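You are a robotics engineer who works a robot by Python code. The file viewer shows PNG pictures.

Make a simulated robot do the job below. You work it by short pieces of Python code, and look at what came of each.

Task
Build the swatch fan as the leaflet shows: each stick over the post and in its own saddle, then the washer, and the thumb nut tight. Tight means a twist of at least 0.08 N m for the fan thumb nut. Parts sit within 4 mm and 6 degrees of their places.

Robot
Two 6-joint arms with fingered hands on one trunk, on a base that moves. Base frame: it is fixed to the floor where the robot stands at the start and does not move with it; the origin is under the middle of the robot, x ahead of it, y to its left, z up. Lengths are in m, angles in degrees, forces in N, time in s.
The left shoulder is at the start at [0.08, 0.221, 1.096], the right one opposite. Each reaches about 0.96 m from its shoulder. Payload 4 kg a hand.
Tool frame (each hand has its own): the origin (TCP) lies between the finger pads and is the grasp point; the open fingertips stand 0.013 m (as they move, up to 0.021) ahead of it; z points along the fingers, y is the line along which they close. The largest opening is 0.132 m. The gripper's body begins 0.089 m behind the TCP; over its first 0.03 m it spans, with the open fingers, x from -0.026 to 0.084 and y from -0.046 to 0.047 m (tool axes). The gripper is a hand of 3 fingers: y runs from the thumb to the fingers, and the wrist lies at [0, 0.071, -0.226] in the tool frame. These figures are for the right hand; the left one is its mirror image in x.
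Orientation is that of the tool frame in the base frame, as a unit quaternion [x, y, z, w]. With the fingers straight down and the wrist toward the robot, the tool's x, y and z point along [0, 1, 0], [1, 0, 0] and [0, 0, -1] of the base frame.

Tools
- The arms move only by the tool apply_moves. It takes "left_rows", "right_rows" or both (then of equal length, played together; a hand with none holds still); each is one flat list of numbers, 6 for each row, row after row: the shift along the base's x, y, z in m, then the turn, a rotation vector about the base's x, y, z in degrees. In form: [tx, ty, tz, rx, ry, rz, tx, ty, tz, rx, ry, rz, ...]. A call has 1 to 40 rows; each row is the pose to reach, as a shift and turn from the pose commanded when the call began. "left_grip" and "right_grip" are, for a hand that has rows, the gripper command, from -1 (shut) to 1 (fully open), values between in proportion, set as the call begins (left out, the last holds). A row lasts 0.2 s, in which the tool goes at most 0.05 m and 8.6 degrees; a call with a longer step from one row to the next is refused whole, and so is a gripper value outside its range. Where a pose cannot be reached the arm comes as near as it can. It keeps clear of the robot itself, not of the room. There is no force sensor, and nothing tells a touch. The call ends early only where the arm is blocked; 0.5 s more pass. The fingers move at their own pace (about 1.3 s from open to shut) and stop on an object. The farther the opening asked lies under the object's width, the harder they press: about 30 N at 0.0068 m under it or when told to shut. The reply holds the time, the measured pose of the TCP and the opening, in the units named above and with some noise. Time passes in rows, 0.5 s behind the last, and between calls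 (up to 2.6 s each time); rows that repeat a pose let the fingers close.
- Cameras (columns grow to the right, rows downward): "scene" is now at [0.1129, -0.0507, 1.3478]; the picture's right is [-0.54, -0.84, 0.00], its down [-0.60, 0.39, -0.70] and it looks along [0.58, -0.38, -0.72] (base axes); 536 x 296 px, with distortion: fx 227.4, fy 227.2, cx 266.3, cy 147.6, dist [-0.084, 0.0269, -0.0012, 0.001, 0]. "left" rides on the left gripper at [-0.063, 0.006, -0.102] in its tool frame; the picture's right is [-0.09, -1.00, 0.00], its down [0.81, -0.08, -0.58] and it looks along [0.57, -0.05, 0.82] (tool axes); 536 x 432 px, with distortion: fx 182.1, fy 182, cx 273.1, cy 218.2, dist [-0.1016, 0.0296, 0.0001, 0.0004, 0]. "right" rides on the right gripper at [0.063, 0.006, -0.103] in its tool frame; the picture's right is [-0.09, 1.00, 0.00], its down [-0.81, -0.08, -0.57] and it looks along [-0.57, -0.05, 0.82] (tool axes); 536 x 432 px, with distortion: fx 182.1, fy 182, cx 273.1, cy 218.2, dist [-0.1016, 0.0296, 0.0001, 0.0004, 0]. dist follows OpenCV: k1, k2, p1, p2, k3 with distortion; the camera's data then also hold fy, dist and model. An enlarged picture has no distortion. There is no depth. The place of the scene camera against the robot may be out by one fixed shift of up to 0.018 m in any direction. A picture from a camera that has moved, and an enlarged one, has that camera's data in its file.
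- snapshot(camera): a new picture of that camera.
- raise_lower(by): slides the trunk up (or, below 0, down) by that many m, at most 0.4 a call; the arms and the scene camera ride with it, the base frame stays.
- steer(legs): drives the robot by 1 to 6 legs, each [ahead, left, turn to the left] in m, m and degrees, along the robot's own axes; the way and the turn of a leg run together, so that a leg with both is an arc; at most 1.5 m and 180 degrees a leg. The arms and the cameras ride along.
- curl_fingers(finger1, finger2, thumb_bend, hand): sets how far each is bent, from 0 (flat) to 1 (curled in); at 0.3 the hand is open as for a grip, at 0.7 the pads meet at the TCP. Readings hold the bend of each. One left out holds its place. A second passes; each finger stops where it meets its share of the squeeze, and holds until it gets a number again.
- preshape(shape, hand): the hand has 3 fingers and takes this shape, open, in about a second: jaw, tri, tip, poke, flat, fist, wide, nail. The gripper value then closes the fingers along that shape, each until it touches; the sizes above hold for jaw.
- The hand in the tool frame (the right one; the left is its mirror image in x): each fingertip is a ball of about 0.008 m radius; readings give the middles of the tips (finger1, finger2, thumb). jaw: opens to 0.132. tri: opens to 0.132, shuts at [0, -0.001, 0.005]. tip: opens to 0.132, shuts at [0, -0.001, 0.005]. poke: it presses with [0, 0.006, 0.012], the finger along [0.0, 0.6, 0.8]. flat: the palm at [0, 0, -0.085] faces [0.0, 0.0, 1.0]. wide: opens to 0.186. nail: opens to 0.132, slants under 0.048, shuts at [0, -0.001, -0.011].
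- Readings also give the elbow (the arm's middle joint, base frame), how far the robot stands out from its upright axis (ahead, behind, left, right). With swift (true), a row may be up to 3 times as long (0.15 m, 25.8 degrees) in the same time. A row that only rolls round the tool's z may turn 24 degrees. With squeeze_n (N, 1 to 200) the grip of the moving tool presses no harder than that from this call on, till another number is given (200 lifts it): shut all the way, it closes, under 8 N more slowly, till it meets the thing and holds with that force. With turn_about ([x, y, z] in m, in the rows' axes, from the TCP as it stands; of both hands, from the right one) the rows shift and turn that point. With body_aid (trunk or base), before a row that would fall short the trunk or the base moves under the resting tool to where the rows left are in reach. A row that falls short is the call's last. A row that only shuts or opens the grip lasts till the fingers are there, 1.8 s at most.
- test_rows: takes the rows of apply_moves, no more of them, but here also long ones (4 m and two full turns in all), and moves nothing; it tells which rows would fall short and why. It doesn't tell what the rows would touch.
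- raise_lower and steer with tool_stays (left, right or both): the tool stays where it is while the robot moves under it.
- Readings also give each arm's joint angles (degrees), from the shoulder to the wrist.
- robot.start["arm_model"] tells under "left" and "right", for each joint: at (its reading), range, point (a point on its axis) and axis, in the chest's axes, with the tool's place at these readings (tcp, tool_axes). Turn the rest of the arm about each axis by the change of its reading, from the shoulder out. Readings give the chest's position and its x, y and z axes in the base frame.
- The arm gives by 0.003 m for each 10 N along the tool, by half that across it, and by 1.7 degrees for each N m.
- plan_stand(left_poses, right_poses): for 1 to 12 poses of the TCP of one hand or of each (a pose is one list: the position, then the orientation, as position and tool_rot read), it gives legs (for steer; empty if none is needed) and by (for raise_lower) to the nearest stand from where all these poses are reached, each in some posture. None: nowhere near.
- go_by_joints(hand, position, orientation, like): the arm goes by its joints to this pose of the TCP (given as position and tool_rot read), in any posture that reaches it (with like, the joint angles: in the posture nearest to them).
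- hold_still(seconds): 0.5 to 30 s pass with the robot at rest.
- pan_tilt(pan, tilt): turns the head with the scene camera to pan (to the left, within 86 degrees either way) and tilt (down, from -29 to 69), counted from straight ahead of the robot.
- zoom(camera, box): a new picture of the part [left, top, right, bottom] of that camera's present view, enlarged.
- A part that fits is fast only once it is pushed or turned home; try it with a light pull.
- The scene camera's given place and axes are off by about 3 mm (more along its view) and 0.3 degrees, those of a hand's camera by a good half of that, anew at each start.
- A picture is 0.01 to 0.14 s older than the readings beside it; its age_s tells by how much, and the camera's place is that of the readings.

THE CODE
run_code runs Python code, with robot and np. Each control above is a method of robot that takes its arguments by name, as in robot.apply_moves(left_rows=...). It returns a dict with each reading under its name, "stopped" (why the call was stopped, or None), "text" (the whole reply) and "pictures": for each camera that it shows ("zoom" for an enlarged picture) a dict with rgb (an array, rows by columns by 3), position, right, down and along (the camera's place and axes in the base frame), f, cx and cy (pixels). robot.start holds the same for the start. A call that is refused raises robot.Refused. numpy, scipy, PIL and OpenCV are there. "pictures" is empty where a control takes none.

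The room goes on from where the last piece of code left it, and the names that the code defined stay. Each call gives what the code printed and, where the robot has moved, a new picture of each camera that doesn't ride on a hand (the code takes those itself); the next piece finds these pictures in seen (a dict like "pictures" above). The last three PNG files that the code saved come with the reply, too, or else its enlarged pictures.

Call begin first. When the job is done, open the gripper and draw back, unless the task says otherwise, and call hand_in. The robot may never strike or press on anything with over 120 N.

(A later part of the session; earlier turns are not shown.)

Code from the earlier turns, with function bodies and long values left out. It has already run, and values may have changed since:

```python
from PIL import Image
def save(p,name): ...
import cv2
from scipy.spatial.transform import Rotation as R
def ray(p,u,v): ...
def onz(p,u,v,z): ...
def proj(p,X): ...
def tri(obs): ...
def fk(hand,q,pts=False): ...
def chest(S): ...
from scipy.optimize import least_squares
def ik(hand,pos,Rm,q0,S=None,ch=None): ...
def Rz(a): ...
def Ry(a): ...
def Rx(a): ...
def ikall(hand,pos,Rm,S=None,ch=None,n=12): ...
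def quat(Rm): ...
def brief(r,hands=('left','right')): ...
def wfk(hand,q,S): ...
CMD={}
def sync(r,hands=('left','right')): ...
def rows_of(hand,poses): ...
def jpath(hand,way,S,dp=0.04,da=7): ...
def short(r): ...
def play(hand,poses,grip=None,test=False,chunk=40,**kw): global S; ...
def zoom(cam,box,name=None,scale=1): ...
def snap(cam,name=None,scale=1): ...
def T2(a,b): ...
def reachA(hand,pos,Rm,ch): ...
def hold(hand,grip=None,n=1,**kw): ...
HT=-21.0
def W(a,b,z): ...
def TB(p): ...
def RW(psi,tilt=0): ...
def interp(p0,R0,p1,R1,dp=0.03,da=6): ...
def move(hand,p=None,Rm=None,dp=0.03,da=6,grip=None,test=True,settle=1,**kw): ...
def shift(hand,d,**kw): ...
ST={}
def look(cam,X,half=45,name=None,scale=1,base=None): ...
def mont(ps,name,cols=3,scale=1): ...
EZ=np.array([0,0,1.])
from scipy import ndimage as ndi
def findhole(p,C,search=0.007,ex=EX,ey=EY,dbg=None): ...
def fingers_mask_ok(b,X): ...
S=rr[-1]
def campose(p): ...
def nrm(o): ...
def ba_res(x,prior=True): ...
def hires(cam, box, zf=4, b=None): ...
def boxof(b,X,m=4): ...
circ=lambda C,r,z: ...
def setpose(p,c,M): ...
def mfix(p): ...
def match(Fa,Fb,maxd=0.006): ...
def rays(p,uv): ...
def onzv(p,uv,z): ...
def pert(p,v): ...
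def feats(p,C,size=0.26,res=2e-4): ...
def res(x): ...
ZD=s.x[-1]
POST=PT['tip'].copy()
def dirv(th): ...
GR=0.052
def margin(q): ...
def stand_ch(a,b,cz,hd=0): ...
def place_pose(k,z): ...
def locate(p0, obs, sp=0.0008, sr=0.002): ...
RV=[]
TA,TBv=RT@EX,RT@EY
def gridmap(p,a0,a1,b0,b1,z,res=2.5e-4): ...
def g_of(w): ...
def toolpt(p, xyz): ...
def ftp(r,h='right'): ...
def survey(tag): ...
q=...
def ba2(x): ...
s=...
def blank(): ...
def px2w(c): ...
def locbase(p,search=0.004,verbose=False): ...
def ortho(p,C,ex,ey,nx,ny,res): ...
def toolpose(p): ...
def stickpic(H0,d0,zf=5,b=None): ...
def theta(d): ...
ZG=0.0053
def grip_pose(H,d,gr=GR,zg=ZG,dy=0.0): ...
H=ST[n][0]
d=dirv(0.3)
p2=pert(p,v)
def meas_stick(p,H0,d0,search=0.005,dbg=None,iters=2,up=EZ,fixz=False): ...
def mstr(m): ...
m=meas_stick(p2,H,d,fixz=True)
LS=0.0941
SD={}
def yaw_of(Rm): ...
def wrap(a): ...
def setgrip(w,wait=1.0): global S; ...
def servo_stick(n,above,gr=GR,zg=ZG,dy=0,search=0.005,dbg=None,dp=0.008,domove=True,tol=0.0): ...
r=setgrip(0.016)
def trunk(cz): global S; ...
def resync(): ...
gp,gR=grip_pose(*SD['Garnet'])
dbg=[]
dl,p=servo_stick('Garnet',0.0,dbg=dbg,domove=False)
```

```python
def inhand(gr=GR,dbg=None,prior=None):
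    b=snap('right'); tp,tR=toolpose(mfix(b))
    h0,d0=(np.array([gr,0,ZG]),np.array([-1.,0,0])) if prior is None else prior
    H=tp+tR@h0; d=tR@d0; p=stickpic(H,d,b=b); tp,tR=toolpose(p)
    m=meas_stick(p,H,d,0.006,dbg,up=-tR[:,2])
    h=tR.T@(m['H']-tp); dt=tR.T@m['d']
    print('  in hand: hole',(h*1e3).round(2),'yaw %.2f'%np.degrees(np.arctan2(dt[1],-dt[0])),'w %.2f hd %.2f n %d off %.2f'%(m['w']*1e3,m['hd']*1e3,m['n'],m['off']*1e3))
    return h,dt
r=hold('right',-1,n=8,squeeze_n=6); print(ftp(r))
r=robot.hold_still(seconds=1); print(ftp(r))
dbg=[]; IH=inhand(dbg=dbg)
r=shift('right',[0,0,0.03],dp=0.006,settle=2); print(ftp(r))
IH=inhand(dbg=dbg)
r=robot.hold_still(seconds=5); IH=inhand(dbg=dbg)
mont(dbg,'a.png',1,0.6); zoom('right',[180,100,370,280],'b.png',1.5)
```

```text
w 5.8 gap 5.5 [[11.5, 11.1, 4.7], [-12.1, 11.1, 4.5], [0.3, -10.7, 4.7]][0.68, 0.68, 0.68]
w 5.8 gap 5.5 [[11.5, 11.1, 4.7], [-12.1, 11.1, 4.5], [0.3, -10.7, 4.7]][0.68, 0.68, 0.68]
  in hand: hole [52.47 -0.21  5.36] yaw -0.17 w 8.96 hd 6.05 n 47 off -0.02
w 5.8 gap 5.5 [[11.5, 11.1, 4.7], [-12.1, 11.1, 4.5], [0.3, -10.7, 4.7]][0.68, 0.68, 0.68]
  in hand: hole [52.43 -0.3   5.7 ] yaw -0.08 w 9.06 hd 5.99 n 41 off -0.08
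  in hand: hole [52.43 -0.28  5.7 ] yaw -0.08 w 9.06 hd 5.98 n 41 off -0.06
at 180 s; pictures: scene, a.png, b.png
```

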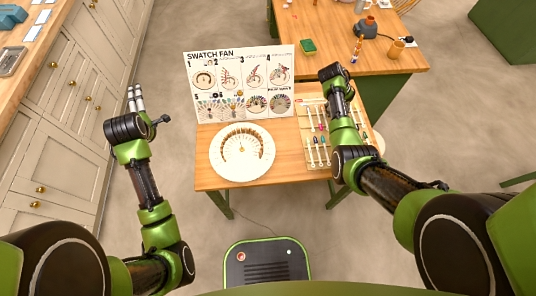

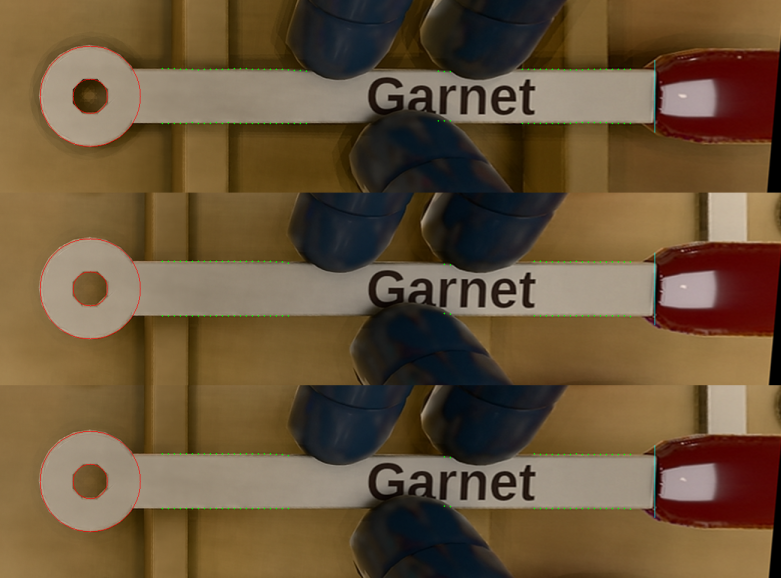

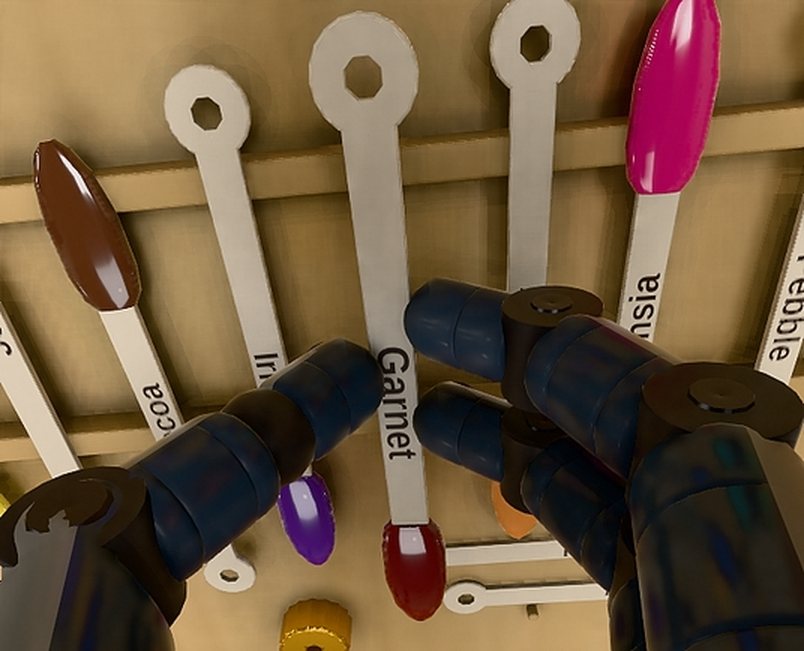

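```python
def stand_eval(poses,a,b,cz):
    qs=[reachA('right',p_,R_,stand_ch(a,b,cz)) for p_,R_ in poses]
    return qs
for k in(0,1):
  for a,b in[(0.08,0),(0.08,-0.08),(0.12,-0.08),(0.12,-0.15)]:
    for cz in(1.38,1.42,1.46):
        qs=stand_eval([place_pose(k,0.91),place_pose(k,0.835)],a,b,cz)
        print(k,a,b,cz,[None if q is None else q.round(0).tolist() for q in qs])
```

```text
0 0.08 0 1.38 [[-38.0, 15.0, 0.0, 99.0, -6.0, -75.0, -171.0], [-38.0, 13.0, 0.0, 89.0, -6.0, -63.0, -170.0]]
0 0.08 0 1.42 [[-38.0, 14.0, 0.0, 94.0, -6.0, -69.0, -171.0], [-38.0, 13.0, 0.0, 83.0, -7.0, -56.0, -169.0]]
0 0.08 0 1.46 [[-38.0, 13.0, 0.0, 89.0, -6.0, -62.0, -170.0], [-38.0, 13.0, 0.0, 76.0, -8.0, -50.0, -168.0]]
0 0.08 -0.08 1.38 [[-45.0, 23.0, 0.0, 87.0, -11.0, -72.0, -164.0], [-45.0, 22.0, 0.0, 77.0, -12.0, -60.0, -162.0]]
0 0.08 -0.08 1.42 [[-45.0, 22.0, 0.0, 82.0, -11.0, -66.0, -163.0], [-45.0, 22.0, 0.0, 70.0, -13.0, -54.0, -160.0]]
0 0.08 -0.08 1.46 [[-45.0, 22.0, 0.0, 76.0, -12.0, -60.0, -161.0], [-45.0, 23.0, 0.0, 62.0, -14.0, -47.0, -158.0]]
0 0.12 -0.08 1.38 [[-49.0, 19.0, 0.0, 93.0, -13.0, -75.0, -161.0], [-49.0, 17.0, 0.0, 84.0, -14.0, -63.0, -159.0]]
0 0.12 -0.08 1.42 [[-49.0, 18.0, 0.0, 89.0, -13.0, -69.0, -160.0], [-49.0, 17.0, 0.0, 77.0, -15.0, -57.0, -157.0]]
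0 0.12 -0.08 1.46 [[-49.0, 17.0, 0.0, 83.0, -14.0, -62.0, -158.0], [-49.0, 18.0, 0.0, 70.0, -16.0, -50.0, -154.0]]
0 0.12 -0.15 1.38 [[-54.0, 28.0, 0.0, 80.0, -16.0, -71.0, -156.0], [-54.0, 26.0, 0.0, 70.0, -18.0, -60.0, -152.0]]
0 0.12 -0.15 1.42 [[-54.0, 27.0, 0.0, 75.0, -17.0, -65.0, -154.0], [-54.0, 27.0, 0.0, 62.0, -19.0, -53.0, -149.0]]
0 0.12 -0.15 1.46 [[-54.0, 26.0, 0.0, 69.0, -18.0, -59.0, -152.0], [-54.0, 28.0, 0.0, 53.0, -21.0, -46.0, -146.0]]
1 0.08 0 1.38 [[-40.0, 18.0, 0.0, 95.0, -16.0, -76.0, -157.0], [-40.0, 16.0, 0.0, 86.0, -17.0, -65.0, -153.0]]
1 0.08 0 1.42 [[-40.0, 16.0, 0.0, 90.0, -16.0, -70.0, -155.0], [-40.0, 15.0, 0.0, 79.0, -18.0, -59.0, -151.0]]
1 0.08 0 1.46 [[-40.0, 16.0, 0.0, 85.0, -17.0, -64.0, -153.0], [-40.0, 16.0, 0.0, 72.0, -20.0, -52.0, -148.0]]
1 0.08 -0.08 1.38 [[-46.0, 26.0, 0.0, 83.0, -20.0, -74.0, -149.0], [-46.0, 25.0, 0.0, 72.0, -22.0, -63.0, -145.0]]
1 0.08 -0.08 1.42 [[-46.0, 25.0, 0.0, 78.0, -21.0, -68.0, -147.0], [-47.0, 25.0, 0.0, 65.0, -23.0, -57.0, -142.0]]
1 0.08 -0.08 1.46 [[-46.0, 25.0, 0.0, 71.0, -22.0, -62.0, -144.0], [-47.0, 26.0, 0.0, 56.0, -26.0, -50.0, -138.0]]
1 0.12 -0.08 1.38 [[-50.0, 22.0, 0.0, 89.0, -22.0, -77.0, -147.0], [-50.0, 20.0, 0.0, 79.0, -23.0, -67.0, -143.0]]
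1 0.12 -0.08 1.42 [[-50.0, 21.0, 0.0, 84.0, -22.0, -72.0, -145.0], [-50.0, 20.0, 0.0, 72.0, -25.0, -61.0, -139.0]]
1 0.12 -0.08 1.46 [[-50.0, 20.0, 0.0, 78.0, -23.0, -66.0, -142.0], [-50.0, 21.0, 0.0, 64.0, -27.0, -54.0, -136.0]]
1 0.12 -0.15 1.38 [[-54.0, 31.0, 0.0, 75.0, -25.0, -74.0, -141.0], [-54.0, 30.0, 0.0, 64.0, -27.0, -64.0, -135.0]]
1 0.12 -0.15 1.42 [[-54.0, 30.0, 0.0, 70.0, -26.0, -69.0, -138.0], [-54.0, 31.0, 0.0, 56.0, -29.0, -57.0, -132.0]]
1 0.12 -0.15 1.46 [[-54.0, 30.0, 0.0, 63.0, -27.0, -63.0, -135.0], [-54.0, 33.0, 0.0, 45.0, -32.0, -50.0, -126.0]]
at 180 s; pictures: none, as the robot has not moved
```

```python
blank()
shift('right',[0,0,0.09])
ql=np.array(S['left_joint angles']); sync(S,('left',))
ps=jpath('left',[ql,np.array([12,-35,0,138,0,-85,0])],S); print(ps[-1][0],TB(ps[-1][0]))
play('left',ps,test=True); brief(S,('left',))
def stand_now():
    x_,y_,h_=S['robot x, y, heading']; v=TB([x_,y_,0]); return v[0],v[1],h_-HT
def drive(a,b,hd=0):
    global S
    a0,b0,h0=stand_now(); v=Rz(-h0)@np.array([a-a0,b-b0,0]); dh=hd-h0
    if np.hypot(v[0],v[1])<0.012 and abs(dh)<1.5: return
    S=robot.steer(legs=[[float(v[0]),float(v[1]),float(dh if abs(dh)>0.7 else 0)]]); 
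    if S['stopped']: print(S['text'])
    sync(S); print('  stand',np.round(stand_now(),3))
drive(0.11,-0.07)
brief(S,('right',))
gp,gR=place_pose(0,0.935)
move('right',W(0.62,-0.15,0.96),RW(150)); move('right',gp,gR,settle=2); brief(S,('right',))
def basepic(b=None,zf=5,rad=0.10):
    b=b or snap('right'); return mfix(hires('right',boxof(b,circ(POST,rad,ZD)+[POST]),zf,b))
p=basepic(); p2,n=locbase(p,0.012,verbose=True)
def markpost(p,im=None):
    im=np.array(p['rgb']).copy() if im is None else im
    uv=proj(p,POST)[0]; cv2.drawMarker(im,(int(round(uv[0])),int(round(uv[1]))),(255,0,0),cv2.MARKER_CROSS,9); return im
Image.fromarray(markpost(p2)).save('a.png')
```

```text
[0.5361 0.0969 0.9536] [0.4657 0.2826 0.9536]
TEST left hand would fall short: row 6 (row 6: the arm would meet the robot's body; short by 0.02 m and 1.0 degrees; the last pose is in reach with the trunk moved by 0.15 m; with body_aid the robot looks for a place from which the rows are in reach)
left fingertips at the last pose, as now bent (base frame): [[0.576, 0.078, 1.014], [0.58, 0.101, 1.014], [0.499, 0.102, 0.888]]
Traceback (most recent call last):
  File "code46", line 5, in <module>
    play('left',ps,test=True); brief(S,('left',))
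    ~~~~^^^^^^^^^^^^^^^^^^^^^
  File "code11", line 11, in play
    print('TEST',t['text']); raise RuntimeError('not reachable')
                             ^^^^^^^^^^^^^^^^^^^^^^^^^^^^^^^^^^^
RuntimeError: not reachable
at 181 s; pictures: scene, n.png
```

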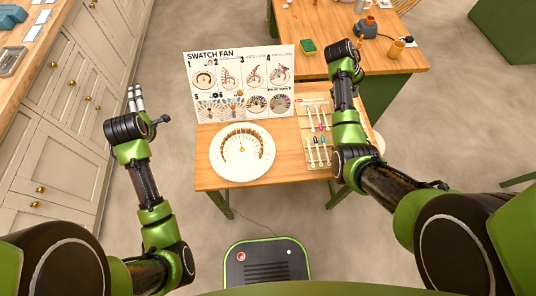

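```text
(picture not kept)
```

```python
blank()
for qt in [[25,-20,0,130,0,-70,0],[22,-25,0,130,0,-60,0],[25,-15,0,130,0,-80,0],[20,-28,0,132,0,-60,0]]:
    ps=jpath('left',[ql,np.array(qt)],S); T,A,P=wfk('left',qt,S)
    print(qt,TB(T),'el',TB(P[3]),'wr',TB(P[5]),robot.test_rows(left_rows=rows_of('left',ps))['text'].split('\n')[0][:90])
```

```text
[25, -20, 0, 130, 0, -70, 0] [0.5709 0.408  1.0293] el [0.0762 0.1809 1.0564] wr [0.3801 0.3205 1.1379] every row is in reach
[22, -25, 0, 130, 0, -60, 0] [0.5644 0.38   1.028 ] el [0.045  0.1738 1.0658] wr [0.3612 0.2994 1.1179] left hand would fall short: row 3 (row 3: the arm would meet the robot's body; short by 0.
[25, -15, 0, 130, 0, -80, 0] [0.5832 0.4137 1.0336] el [0.1055 0.1944 1.0497] wr [0.4017 0.3305 1.1601] every row is in reach
[20, -28, 0, 132, 0, -60, 0] [0.5517 0.3594 1.0253] el [0.0261 0.1716 1.0728] wr [0.3473 0.2864 1.119 ] left hand would fall short: row 3, 4 (row 3: the arm would meet the robot's body; short by
at 181 s; pictures: scene, n.png
```

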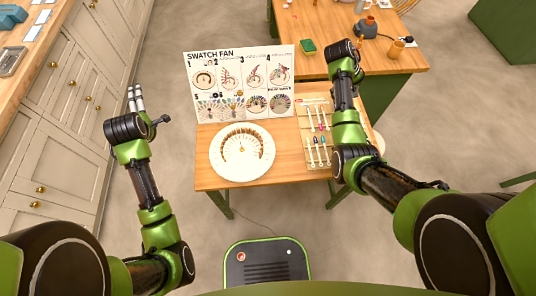

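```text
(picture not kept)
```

```python
blank()
ps=jpath('left',[ql,np.array([25,-15,0,132,0,-75,0])],S)
play('left',ps,test=True); brief(S,('left',))
def stand_now():
    x_,y_,h_=S['robot x, y, heading']; v=TB([x_,y_,0]); return v[0],v[1],h_-HT
def drive(a,b,hd=0):
    global S
    a0,b0,h0=stand_now(); v=Rz(-h0)@np.array([a-a0,b-b0,0]); dh=hd-h0
    if np.hypot(v[0],v[1])<0.012 and abs(dh)<1.5: return
    S=robot.steer(legs=[[float(v[0]),float(v[1]),float(dh if abs(dh)>0.7 else 0)]]); 
    if S['stopped']: print(S['text'])
    sync(S); print('  stand',np.round(stand_now(),3))
drive(0.11,-0.07)
brief(S,('right',))
gp,gR=place_pose(0,0.935)
move('right',W(0.62,-0.15,0.96),RW(150)); move('right',gp,gR,settle=2); brief(S,('right',))
def basepic(b=None,zf=5,rad=0.10):
    b=b or snap('right'); return mfix(hires('right',boxof(b,circ(POST,rad,ZD)+[POST]),zf,b))
p=basepic(); p2,n=locbase(p,0.012,verbose=True)
def markpost(p,im=None):
    im=np.array(p['rgb']).copy() if im is None else im
    uv=proj(p,POST)[0]; cv2.drawMarker(im,(int(round(uv[0])),int(round(uv[1]))),(255,0,0),cv2.MARKER_CROSS,9); return im
Image.fromarray(markpost(p2)).save('a.png')
```

```text
left [0.7033 0.1791 1.072 ] [0.517 0.549 0.478 0.451] w 0.1319 q [25.7, -15.3, 0.0, 132.6, 0.6, -75.0, -0.7]
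t 182.1 stopped None chest [0.0764, -0.0304, 1.4216] [0.0737, -0.029, -21.1]
  stand [ 0.109 -0.069 -0.2  ]
right [ 0.5546 -0.6578  0.9444] [0.18  0.984 0.003 0.003] w 0.0002 q [5.3, 31.0, 0.0, 74.0, -39.7, -97.4, -103.9]
t 184.3 stopped None chest [0.0798, -0.1036, 1.4219] [0.0773, -0.1041, -21.2]
right [ 0.5834 -0.1159  0.9357] [ 0.755 -0.656 -0.003  0.   ] w 0.0002 q [-47.1, 18.5, 0.0, 91.9, -11.6, -72.1, -162.6]
t 189.4 stopped None chest [0.0797, -0.1037, 1.4219] [0.0773, -0.1041, -21.2]
150 153 [-0.9897 -0.0853 -1.3641  0.9344 -0.7141  1.3905] 0.20812679358674044
151 151 [-0.0232  0.0129  0.0052 -0.0547 -0.1023 -0.0128] 0.15697671104371866
at 189 s; pictures: scene, n.png, a.png
```

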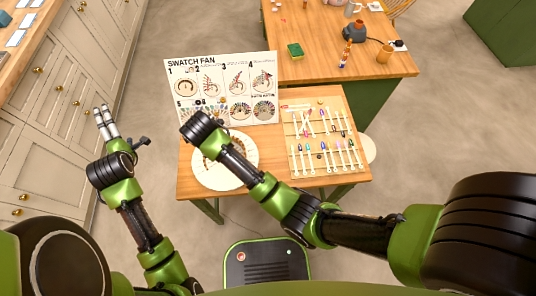

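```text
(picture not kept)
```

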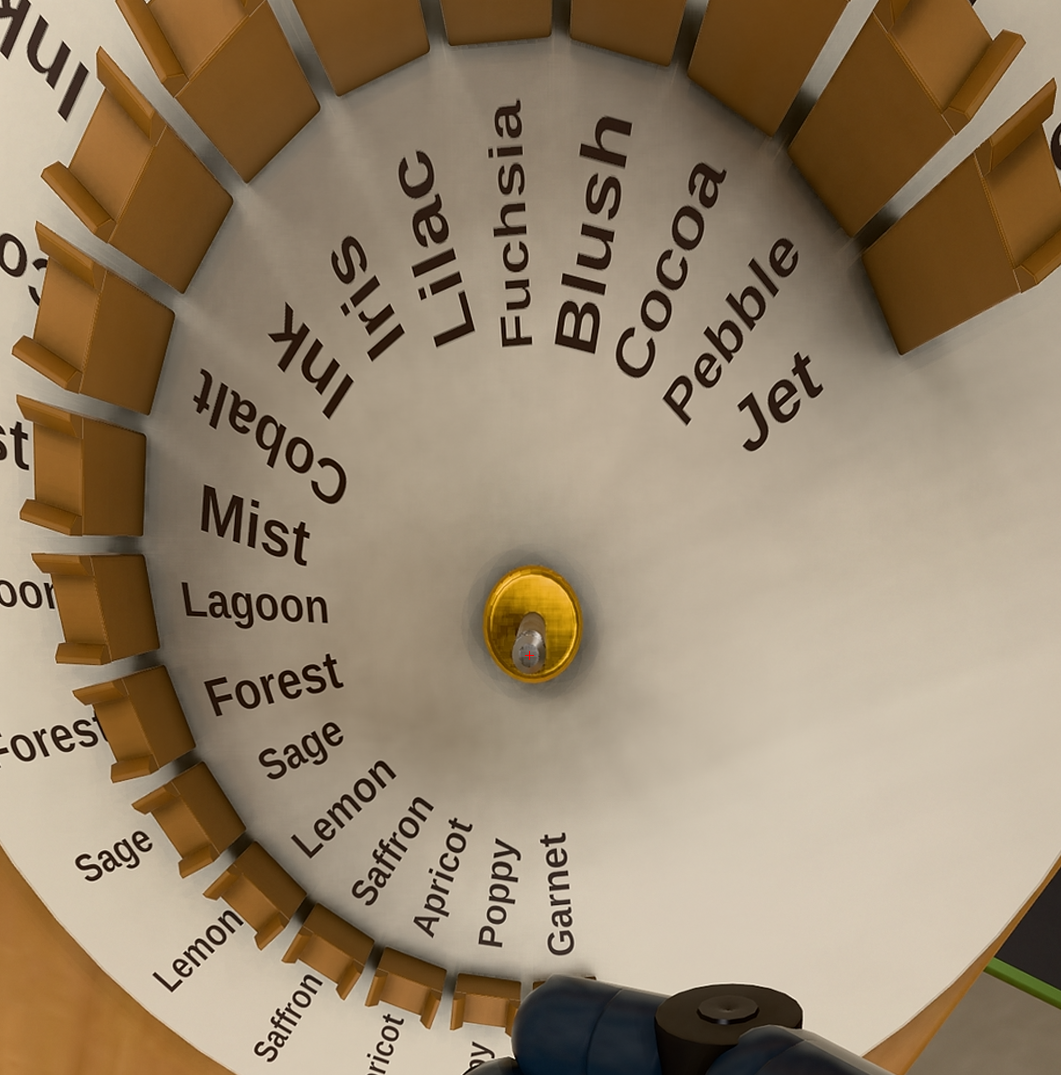

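```python
print(ftp(S))
zoom('scene',[272,92,362,142],'a.png',2); zoom('scene',[280,130,370,180],'b.png',2)
```

```text
w 0.2 gap -5.7 [[11.6, 5.3, 4.0], [-12.7, 5.1, 5.0], [0.0, -5.4, 2.8]][0.72, 0.72, 0.73]
at 189 s; pictures: a.png, b.png
```

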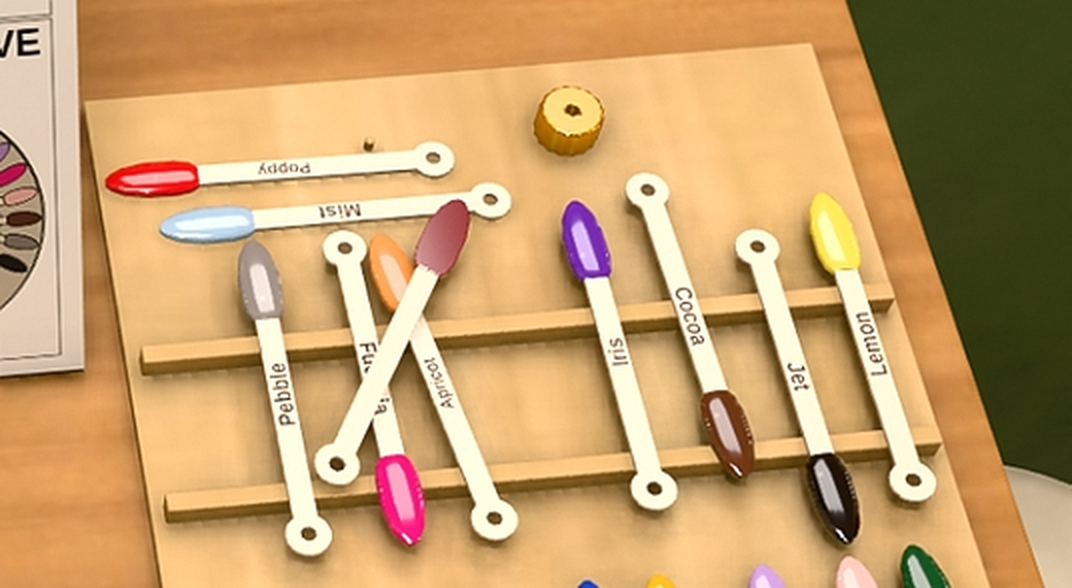

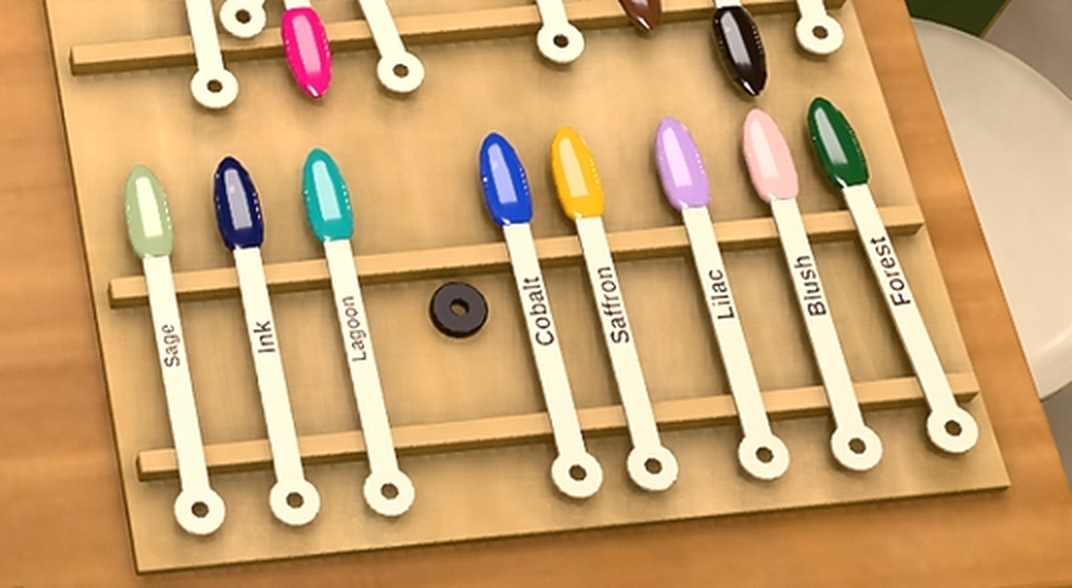

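```python
blank()
def level(psi=None):
    # take the measured pose as the commanded one
    sync(S,('right',))
setgrip(0.016)
move('right',W(0.60,-0.1,0.96),RW(150)); 
gp,gR=grip_pose(*SD['Lilac'])
print(stand_eval([(gp,gR),(gp+EZ*.1,gR)],0.109,-0.069,1.42))
move('right',gp+EZ*0.10,gR); move('right',gp+EZ*0.03,gR,settle=2); brief(S,('right',))
ZG=0.0033
def servo_stick(n,above,gr=GR,zg=None,dy=0,search=0.005,dbg=None,dp=0.008,domove=True,tol=0.0):
    zg=ZG if zg is None else zg
    H,d=SD[n]; p=stickpic(H,d); m=meas_stick(p,H,d,search,dbg); SD[n]=[m['H'],m['d']]
    assert m['n']>25 and 0.0083<m['w']<0.0095 and 0.0054<m['hd']<0.0067, mstr(m)
    tp,tR=toolpose(p); gp,gR=grip_pose(m['H'],m['d'],gr,zg,dy)
    tR2=R.from_matrix([tR,R.from_quat(S['right_tool_rot']).as_matrix()]).mean().as_matrix()
    dl=gp+EZ*above-tp; rv=R.from_matrix(gR@tR2.T).as_rotvec(); rv[2]=np.radians(wrap(yaw_of(gR)-yaw_of(tR)))
    print(' ',mstr(m),'| err tool',(tR.T@dl*1e3).round(2),'rot',np.degrees(tR.T@rv).round(2))
    if np.degrees(np.linalg.norm(rv[:2]))<0.25: rv[:2]=0
    if domove and (np.abs(dl).max()>tol): move('right',CMD['right'][0]+dl,R.from_rotvec(rv).as_matrix()@CMD['right'][1],dp=dp,settle=2)
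    return dl,p
dbg=[]
servo_stick('Lilac',0.015); servo_stick('Lilac',0.0,dp=0.004); servo_stick('Lilac',0.0,dp=0.004,tol=0.0004,dbg=dbg)
r=hold('right',-1,n=10,squeeze_n=3); print(ftp(r))
IH=inhand(dbg=dbg)
r=shift('right',[0,0,0.004],dp=0.002,settle=2); print(ftp(r)); IH=inhand(dbg=dbg)
def wiggle(n=3):
    p0,R0=CMD['right']; ps=[]
    for i in range(n): ps+=[(p0+EZ*0.012,R0),(p0+EZ*0.012,R0),(p0,R0),(p0,R0)]
    return play('right',ps)
for i in range(3):
    r=wiggle(); print(ftp(r)); IH=inhand(dbg=dbg)
mont(dbg,'a.png',2,0.5)
```

```text
[array([   7.4782,    0.0011,    0.    ,   96.7758,  -39.5534,  -90.3095, -100.4921]), array([   7.4754,    2.3595,    0.    ,  111.0055,  -40.8149, -103.0196, -111.2462])]
right [ 0.3823 -0.5878  0.8542] [ 0.178  0.984  0.    -0.001] w 0.0163 q [6.9, 0.1, 0.0, 101.8, -39.8, -94.1, -103.6]
t 198.3 stopped None chest [0.0791, -0.1056, 1.4217] [0.0773, -0.1041, -21.2]
  H [ 0.5139 -0.41    0.8181] th 0.21 L 94.07 w 8.93 hd 6.07 n 79 off -0.02 sc 98 | err tool [ 1.2   0.89 16.59] rot [-0.11 -0.06  0.26]
  H [ 0.5142 -0.4096  0.8194] th 0.27 L 94.08 w 8.97 hd 6.05 n 79 off -0.00 sc 90 | err tool [ 0.02 -0.41 16.06] rot [-0.14 -0.12 -0.18]
  H [ 0.5139 -0.4104  0.819 ] th 0.14 L 94.11 w 8.89 hd 6.03 n 79 off -0.01 sc 91 | err tool [-0.4   1.15 -0.99] rot [-0.17 -0.08 -0.15]
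w 6.2 gap 7.8 [[11.9, 11.2, 4.8], [-11.5, 11.5, 5.0], [-0.4, -12.8, 4.5]][0.68, 0.68, 0.68]
  in hand: hole [51.59 -0.11  2.64] yaw -0.01 w 8.85 hd 5.97 n 54 off -0.00
w 6.2 gap 7.8 [[11.9, 11.2, 4.8], [-11.5, 11.5, 5.0], [-0.4, -12.8, 4.5]][0.68, 0.68, 0.68]
  in hand: hole [51.68 -0.09  2.29] yaw -0.02 w 8.82 hd 5.95 n 55 off -0.00
w 6.1 gap 7.6 [[11.9, 11.2, 4.8], [-11.4, 11.0, 5.2], [-0.4, -12.8, 4.5]][0.68, 0.67, 0.68]
  in hand: hole [51.31 -1.5   3.91] yaw 1.66 w 8.97 hd 6.08 n 58 off 0.02
w 6.0 gap 7.6 [[11.9, 11.2, 4.8], [-11.4, 11.0, 5.2], [-0.4, -12.8, 4.5]][0.68, 0.68, 0.68]
  in hand: hole [51.34 -1.05  3.73] yaw 1.06 w 8.96 hd 6.08 n 57 off 0.01
w 6.0 gap 7.6 [[11.9, 11.2, 4.8], [-11.4, 11.0, 5.2], [-0.4, -12.8, 4.5]][0.68, 0.68, 0.68]
  in hand: hole [51.34 -1.04  3.73] yaw 1.06 w 8.96 hd 6.07 n 58 off 0.03
at 214 s; pictures: scene, n.png, a.png
```

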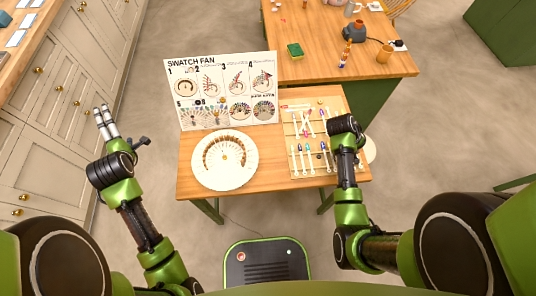

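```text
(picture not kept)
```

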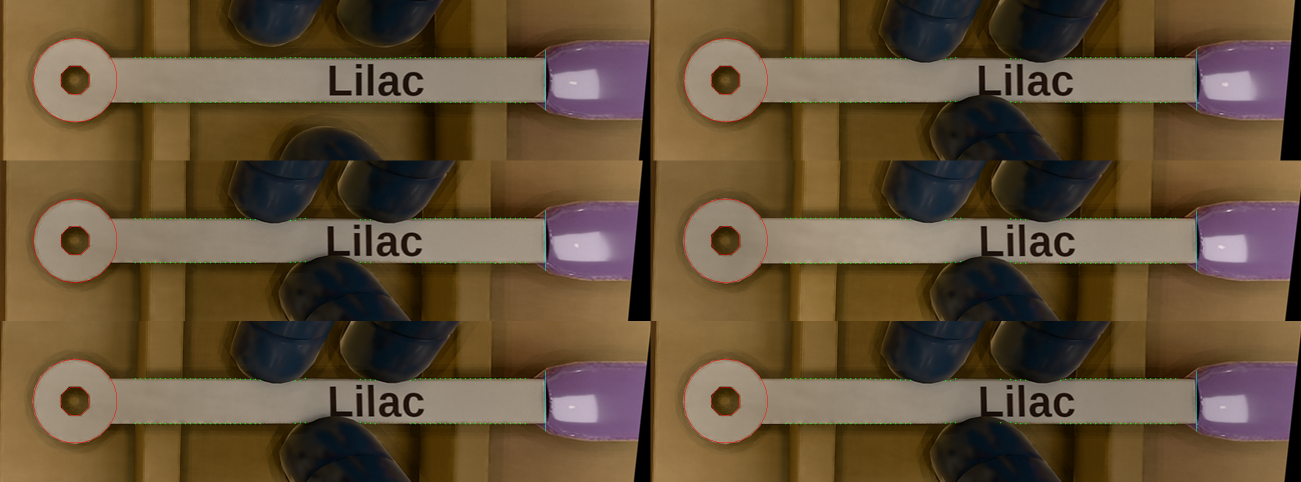

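```python
dbg=[]
def wig2(d,n=4,rot=None):
    p0,R0=CMD['right']; ps=[]; R1=R0 if rot is None else rot@R0
    for i in range(n): ps+=[(p0+d,R1),(p0+d,R1),(p0,R0),(p0,R0)]
    return play('right',ps)
shift('right',[0,0,0.004],dp=0.002)
for name,f in[('x',lambda:wig2(TA*0.012)),('z',lambda:wig2(EZ*0.03)),('left',lambda:play('left',[(CMD['left'][0]+EZ*0.02,CMD['left'][1])]*3+[CMD['left']]*3)),('yaw',lambda:wig2(EZ*0.008,rot=Rz(5))),('z',lambda:wig2(EZ*0.03,8))]:
    r=f(); print(name,ftp(r)); IH=inhand(dbg=dbg)
S=robot.steer(legs=[[0.01,0,0],[-0.01,0,0]]); sync(S); print('steer',ftp(S)); IH=inhand(dbg=dbg)
mont(dbg,'a.png',2,0.5); zoom('right',[230,170,330,250],'b.png',1.5)
```

```text
x w 6.0 gap 7.6 [[11.9, 11.2, 4.8], [-11.4, 11.0, 5.2], [-0.4, -12.8, 4.5]][0.68, 0.68, 0.68]
  in hand: hole [51.35 -1.04  3.74] yaw 1.06 w 8.97 hd 6.08 n 58 off 0.03
z w 6.0 gap 7.6 [[11.9, 11.2, 4.8], [-11.4, 11.0, 5.2], [-0.4, -12.8, 4.5]][0.68, 0.68, 0.68]
  in hand: hole [51.3  -1.05  3.76] yaw 1.06 w 8.97 hd 6.08 n 58 off 0.03
left w 6.0 gap 7.6 [[11.9, 11.2, 4.8], [-11.4, 11.0, 5.2], [-0.4, -12.8, 4.5]][0.68, 0.68, 0.68]
  in hand: hole [51.3  -1.05  3.76] yaw 1.06 w 8.97 hd 6.05 n 58 off 0.03
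yaw w 6.4 gap 7.6 [[11.9, 11.2, 4.8], [-11.7, 11.1, 4.9], [-0.4, -12.8, 4.5]][0.68, 0.68, 0.68]
  in hand: hole [51.25 -1.02  3.93] yaw 0.52 w 8.98 hd 6.12 n 59 off 0.01
z w 6.4 gap 7.6 [[11.9, 11.2, 4.8], [-11.7, 11.1, 4.9], [-0.4, -12.8, 4.5]][0.68, 0.68, 0.68]
  in hand: hole [51.1  -1.09  4.01] yaw 0.54 w 8.98 hd 6.13 n 59 off 0.00
steer w 6.3 gap 8.3 [[12.7, 12.5, 6.1], [-11.7, 11.1, 4.9], [-0.4, -12.8, 4.5]][0.68, 0.68, 0.68]
  in hand: hole [51.45  0.94  2.64] yaw -1.48 w 8.84 hd 5.95 n 59 off 0.01
at 236 s; pictures: scene, a.png, b.png
```

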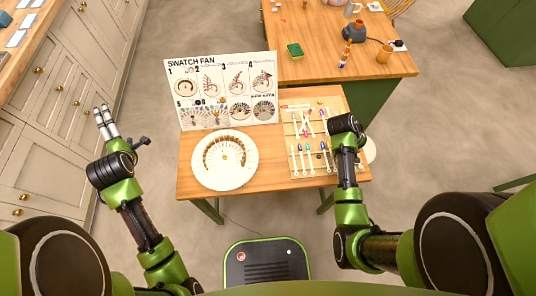

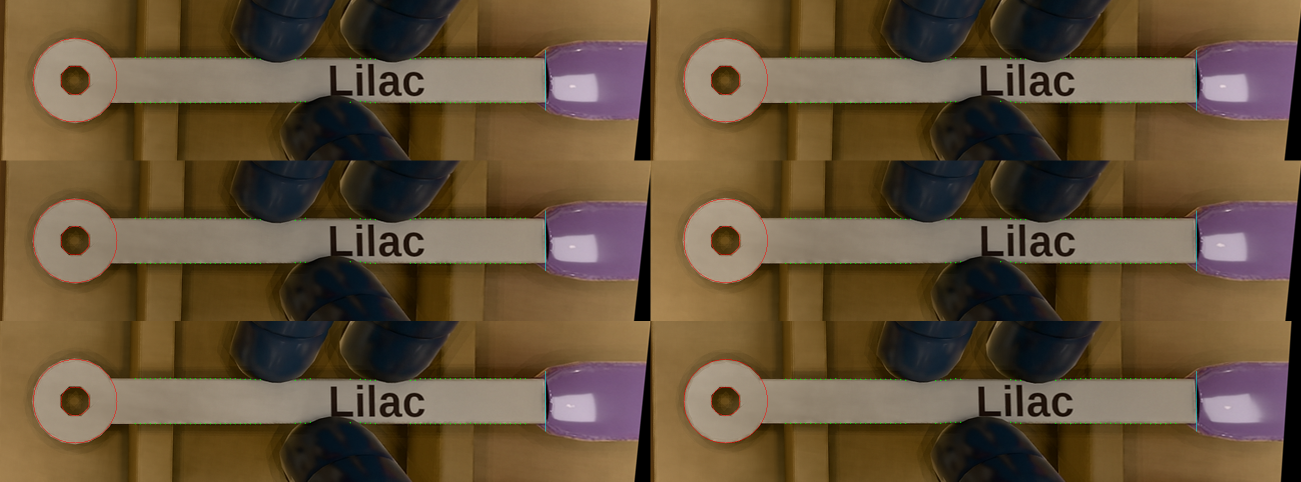

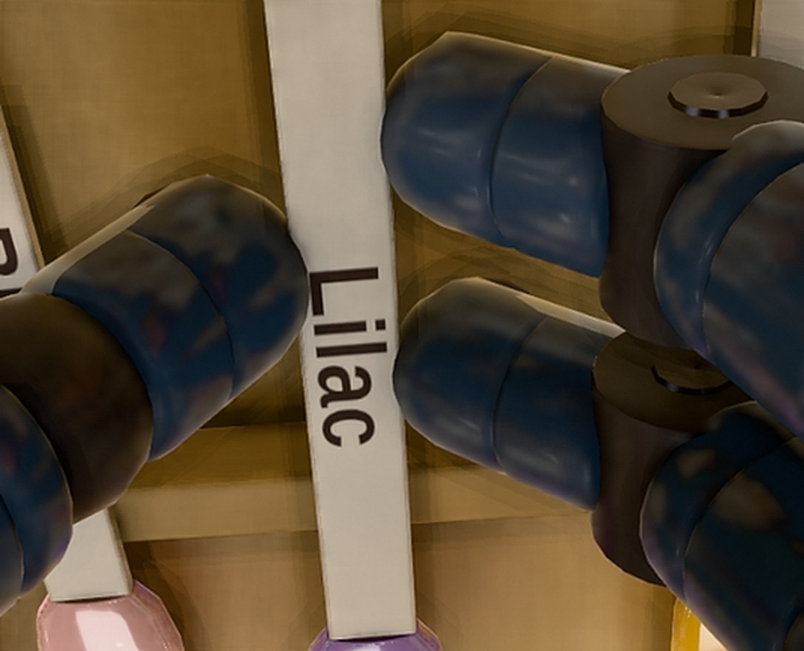

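```python
blank()
def put_on_rails(H,d,IH,clear=0.0005,w=0.016):
    # lower the held stick to (H,d) in the world, open, lift
    h,dt=IH; yaw=np.degrees(np.arctan2(dt[1],-dt[0]))
    Rm=RW(theta(d)+90); Rm=Rz(wrap(theta(d)-theta(Rm@dt)))@Rm
    tp=H-Rm@h+EZ*clear
    return tp,Rm
tp,Rm=put_on_rails(ST['Lilac'][0],dirv(0.3),IH); print(TB(tp),TB(CMD['right'][0]))
move('right',tp+EZ*0.004,Rm,dp=0.004); move('right',tp,Rm,dp=0.002,settle=2)
for w in(0.005,0.008):
    r=hold('right',g_of(w),n=5); r=robot.hold_still(seconds=1.0); print(w,ftp(r)); IH=inhand()
r=setgrip(0.016); print(ftp(r)); IH=inhand()
shift('right',[0,0,0.02],dp=0.005); servo_stick('Lilac',0.02,domove=False)
```

```text
[ 0.5653 -0.4097  0.8215] [ 0.5656 -0.413   0.8302]
0.005 w 6.3 gap 7.3 [[12.3, 10.5, 5.8], [-11.7, 11.1, 4.9], [-0.4, -12.8, 4.5]][0.68, 0.68, 0.68]
  in hand: hole [51.2  -0.05  2.58] yaw -0.67 w 8.88 hd 6.05 n 60 off 0.01
0.008 w 8.0 gap 8.1 [[12.2, 12.8, 5.0], [-12.7, 12.1, 5.4], [0.4, -12.0, 3.9]][0.67, 0.68, 0.68]
  in hand: hole [51.17  0.28  2.06] yaw -0.68 w 8.87 hd 6.01 n 76 off -0.03
w 17.2 gap 17.7 [[12.1, 16.2, 5.0], [-11.1, 15.2, 5.0], [0.4, -18.3, 3.0]][0.65, 0.66, 0.64]
  in hand: hole [51.19  0.24  1.85] yaw -0.67 w 8.88 hd 6.01 n 79 off -0.03
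  H [ 0.5151 -0.4096  0.8177] th 0.92 L 94.09 w 8.94 hd 6.03 n 79 off 0.01 sc 96 | err tool [-1.63 -0.33 -2.45] rot [-0.19 -0.08  0.67]
at 246 s; pictures: scene, n.png
```

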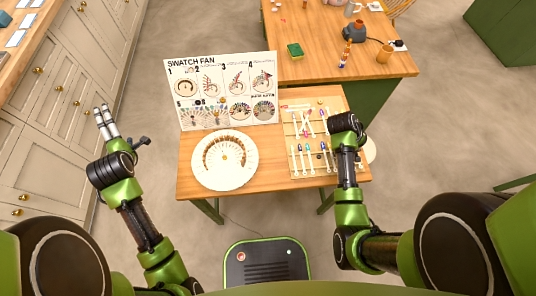

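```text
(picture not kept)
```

```python
setgrip(0.1,0.5)
def rackview(box=None,zf=5,excl=()):
    b=snap('right'); box=box or (0.49,0.88,-0.5,-0.19)
    p=mfix(hires('right',boxof(b,[W(a,bb,0.815) for a in box[:2] for bb in box[2:]]),zf,b)); obs=[]
    for n in ST:
        if n in excl or not fingers_mask_ok(b,ST[n][0]): continue
        uv=proj(p,ST[n][0])[0]
        if not(40<uv[0]<p['rgb'].shape[1]-40 and 40<uv[1]<p['rgb'].shape[0]-40): continue
        h=findhole(p,ST[n][0],0.003)
        if h and h['score']>70 and 0.005<h['d']<0.0066: obs.append((p,h['uv'],ST[n][0],n))
    v,e=locate(p,[o[:3] for o in obs]); print([o[3] for o in obs],(v*1e3).round(2),np.abs(e).max().round(2)); return pert(p,v)
MOVED={'Garnet','Apricot','Fuchsia','Lilac'}
PV=[]
for t,psi in[((0.76,-0.29,0.90),100),((0.70,-0.36,0.90),125)]:
    move('right',CMD['right'][0]*[1,1,0]+EZ*0.90); move('right',W(*t),RW(psi),settle=2)
    PV.append(rackview((0.66,0.86,-0.45,-0.22),excl=MOVED))
Image.fromarray(gridmap(PV[0],0.66,0.86,-0.42,-0.20,0.8208,2e-4)).save('a.png'); Image.fromarray(gridmap(PV[1],0.66,0.86,-0.42,-0.20,0.8208,2e-4)).save('b.png')
```

```text
['Jet', 'Iris', 'Pebble', 'Mist', 'Poppy'] [-0.49 -0.97 -0.11 -0.86  0.38  0.32] 0.71
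['Iris', 'Mist', 'Poppy'] [-0.65  0.33 -0.02  0.34  0.42 -0.67] 0.21
at 253 s; pictures: scene, a.png, b.png
```

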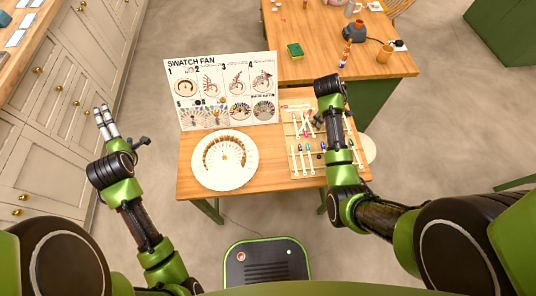

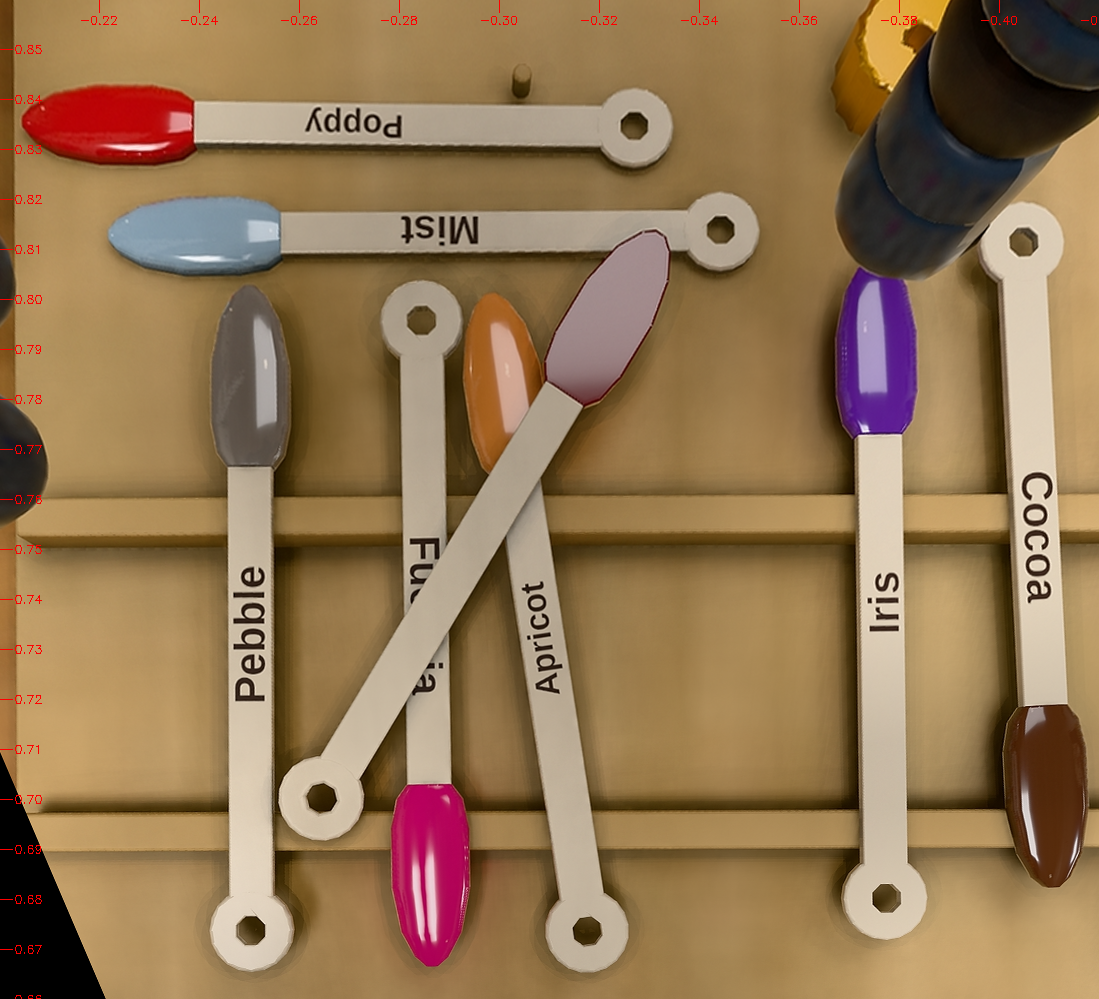

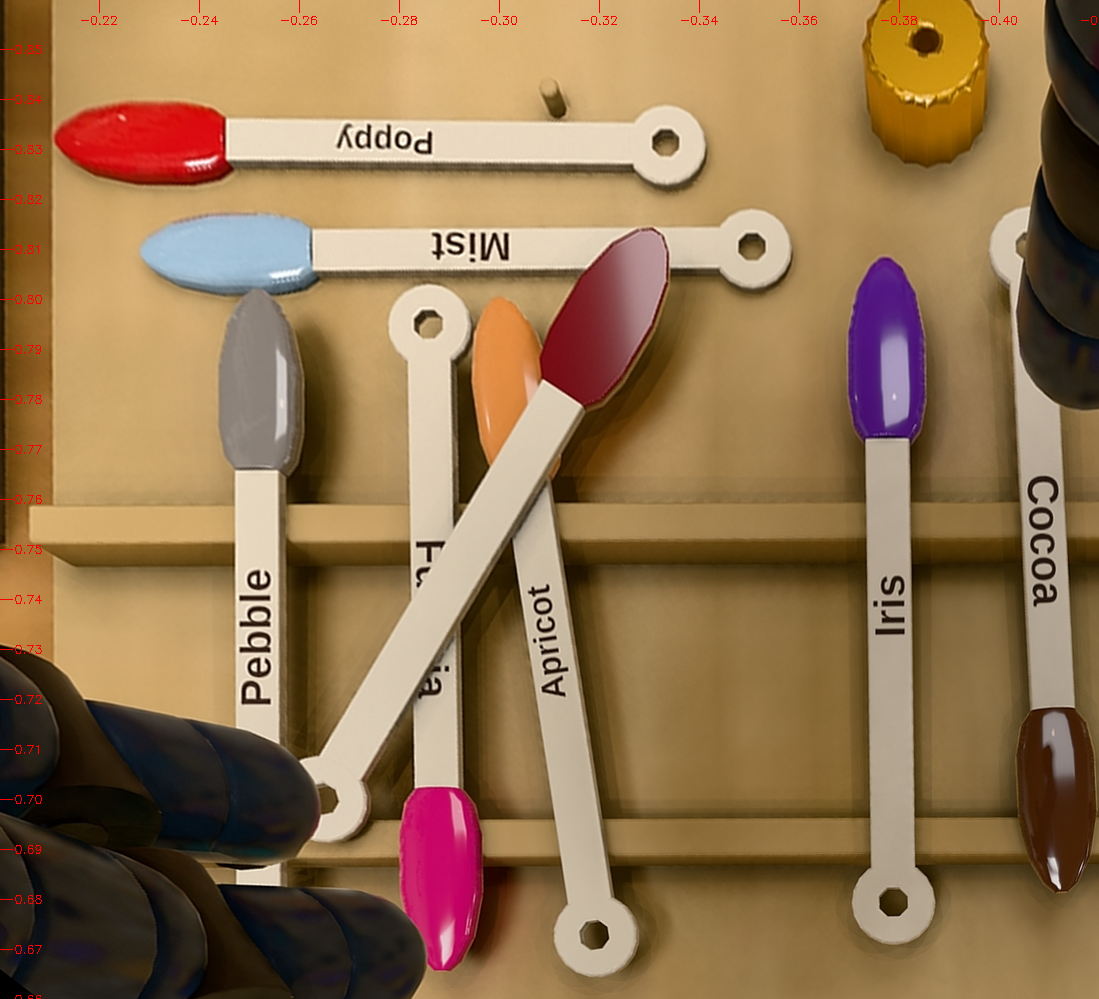

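```python
blank()
move('right',W(0.70,-0.40,0.96),RW(110))
Ps=snap('scene'); cam=np.array(Ps['position']); print(TB(cam))
tp=W(0.55,0.02,1.27); v=(tp-cam)/np.linalg.norm(tp-cam)
zz=-TBv-v*(-TBv@v); zz/=np.linalg.norm(zz)
for sg in(1,-1):
    xx=v*sg; Rm=np.c_[xx,np.cross(zz,xx),zz]
    print(sg,[s.round(0).tolist() for s in ikall('left',tp,Rm,S)])
print(S['left_joint angles'])
```

```text
[ 0.2154 -0.077   1.6497]
1 []
-1 [[18.0, -3.0, 0.0, 137.0, -90.0, 63.0, 2.0]]
[25.4, -15.3, 0.0, 132.7, 0.4, -75.1, -0.5]
at 254 s; pictures: scene, n.png
```

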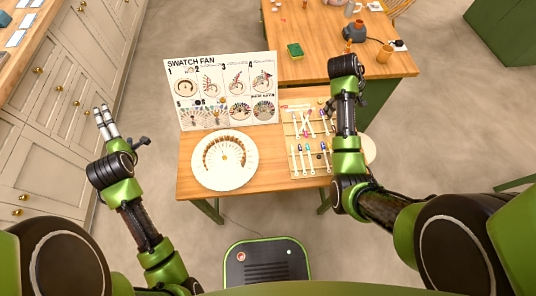

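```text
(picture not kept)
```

```python
blank()
ql=np.array(S['left_joint angles']); sync(S,('left',))
idx=[0,1,3,4,5,6]
def f_(x):
    q=np.zeros(7);q[idx]=x; T,A,P=wfk('left',q,S); v=(T-cam)/np.linalg.norm(T-cam)
    return np.r_[np.cross(A[:,0],v)*10,(T-W(0.55,0.1,1.25))*5,(x-ql[idx])*0.003]
s=least_squares(f_,ql[idx],bounds=([-20,-12,60,-150,-105,-160],[60,60,135,150,-25,160])); q=np.zeros(7);q[idx]=s.x; T,A,P=wfk('left',q,S); print(q.round(0),TB(T),s.fun[:3],TB(A[:,2]))
ps=jpath('left',[ql,q],S); print(np.array([TB(p) for p,_ in ps]))
print(robot.test_rows(left_rows=rows_of('left',ps))['text'])
```

```text
Traceback (most recent call last):
  File "code55", line 7, in <module>
    s=least_squares(f_,ql[idx],bounds=([-20,-12,60,-150,-105,-160],[60,60,135,150,-25,160])); q=np.zeros(7);q[idx]=s.x; T,A,P=wfk('left',q,S); print(q.round(0),TB(T),s.fun[:3],TB(A[:,2]))
ValueError: Initial guess is outside of provided bounds
at 254 s; pictures: n.png
```

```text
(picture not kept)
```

```python
blank()
s=least_squares(f_,[20,0,125,20,-70,60],bounds=([-20,-12,60,-150,-105,-160],[60,60,135,150,-25,160])); q=np.zeros(7);q[idx]=s.x; T,A,P=wfk('left',q,S); print(q.round(0),TB(T),s.fun[:3],TB(A[:,2]))
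ps=jpath('left',[ql,q],S); print(np.array([TB(p) for p,_ in ps]))
print(robot.test_rows(left_rows=rows_of('left',ps))['text'])
```

```text
[  30.  -12.    0.  135.   90. -100.  -11.] [0.5639 0.0988 1.2428] [0.0019 0.0023 0.002 ] [ 0.723  -0.5856  0.3665]
[[0.6279 0.3273 1.0718]
 [0.6336 0.3045 1.0731]
 [0.6379 0.2808 1.0775]
 [0.6404 0.2566 1.0851]
 [0.6409 0.2325 1.0958]
 [0.6391 0.2089 1.1094]
 [0.6349 0.1863 1.1256]
 [0.6279 0.1652 1.1441]
 [0.6182 0.1459 1.1645]
 [0.6057 0.1289 1.1864]
 [0.5905 0.1144 1.2093]
 [0.5726 0.1029 1.2326]
 [0.5639 0.0988 1.2428]]
every row is in reach
left fingertips at the last pose, as now bent (base frame): [[0.596, -0.07, 1.297], [0.613, -0.069, 1.28], [0.521, -0.156, 1.201]]
at 254 s; pictures: scene, n.png
```

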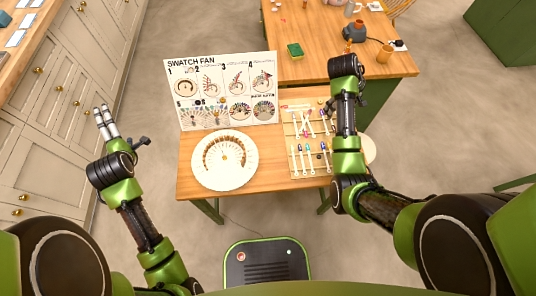

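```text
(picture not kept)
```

```python
play('left',ps); S=robot.pan_tilt(pan=20,tilt=45)
ims=[]
for sh,w in[('nail',0.02),('nail',0.009),('nail',0.004),('jaw',0.009)]:
    if not ims or sh=='jaw': robot.preshape(shape=sh,hand='left')
    hold('left',g_of(w),n=3); S=robot.hold_still(seconds=1.5); print(sh,w,ftp(S,'left'))
    tp=np.array(S['left_position']); tR=R.from_quat(S['left_tool_rot']).as_matrix()
    z=look('scene',tp,22)
    o=ortho(z,tp,tR[:,1],-tR[:,2],801,601,1e-4)
    for t in S['left_fingertips']: cv2.circle(o,(int(400+t[1]*1e4),int(300+t[2]*1e4)),4,(0,255,0),-1)
    for k in range(-30,31,5): cv2.line(o,(0,300+k*10),(15,300+k*10),(255,0,0),1); cv2.putText(o,str(k),(17,304+k*10),0,0.45,(255,0,0),1)
    ims.append((np.clip((o/255.)**0.6,0,1)*255).astype(np.uint8))
mont(ims,'a.png',2)
```

```text
nail 0.02 w 19.9 gap 20.7 [[-11.6, 17.5, -10.3], [12.3, 18.4, -9.4], [-0.2, -19.0, -12.3]][0.69, 0.69, 0.48]
nail 0.009 w 9.2 gap 9.6 [[-12.3, 12.0, -11.2], [12.3, 12.1, -10.7], [-0.1, -13.9, -11.5]][0.73, 0.73, 0.54]
nail 0.004 w 3.3 gap 5.4 [[-11.4, 10.6, -10.8], [12.5, 9.4, -10.7], [-0.3, -11.7, -11.8]][0.73, 0.73, 0.57]
jaw 0.009 w 9.3 gap 8.5 [[-11.4, 12.2, 5.2], [12.2, 11.2, 5.2], [-0.5, -13.1, 4.7]][0.67, 0.67, 0.67]
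at 274 s; pictures: scene, a.png
```

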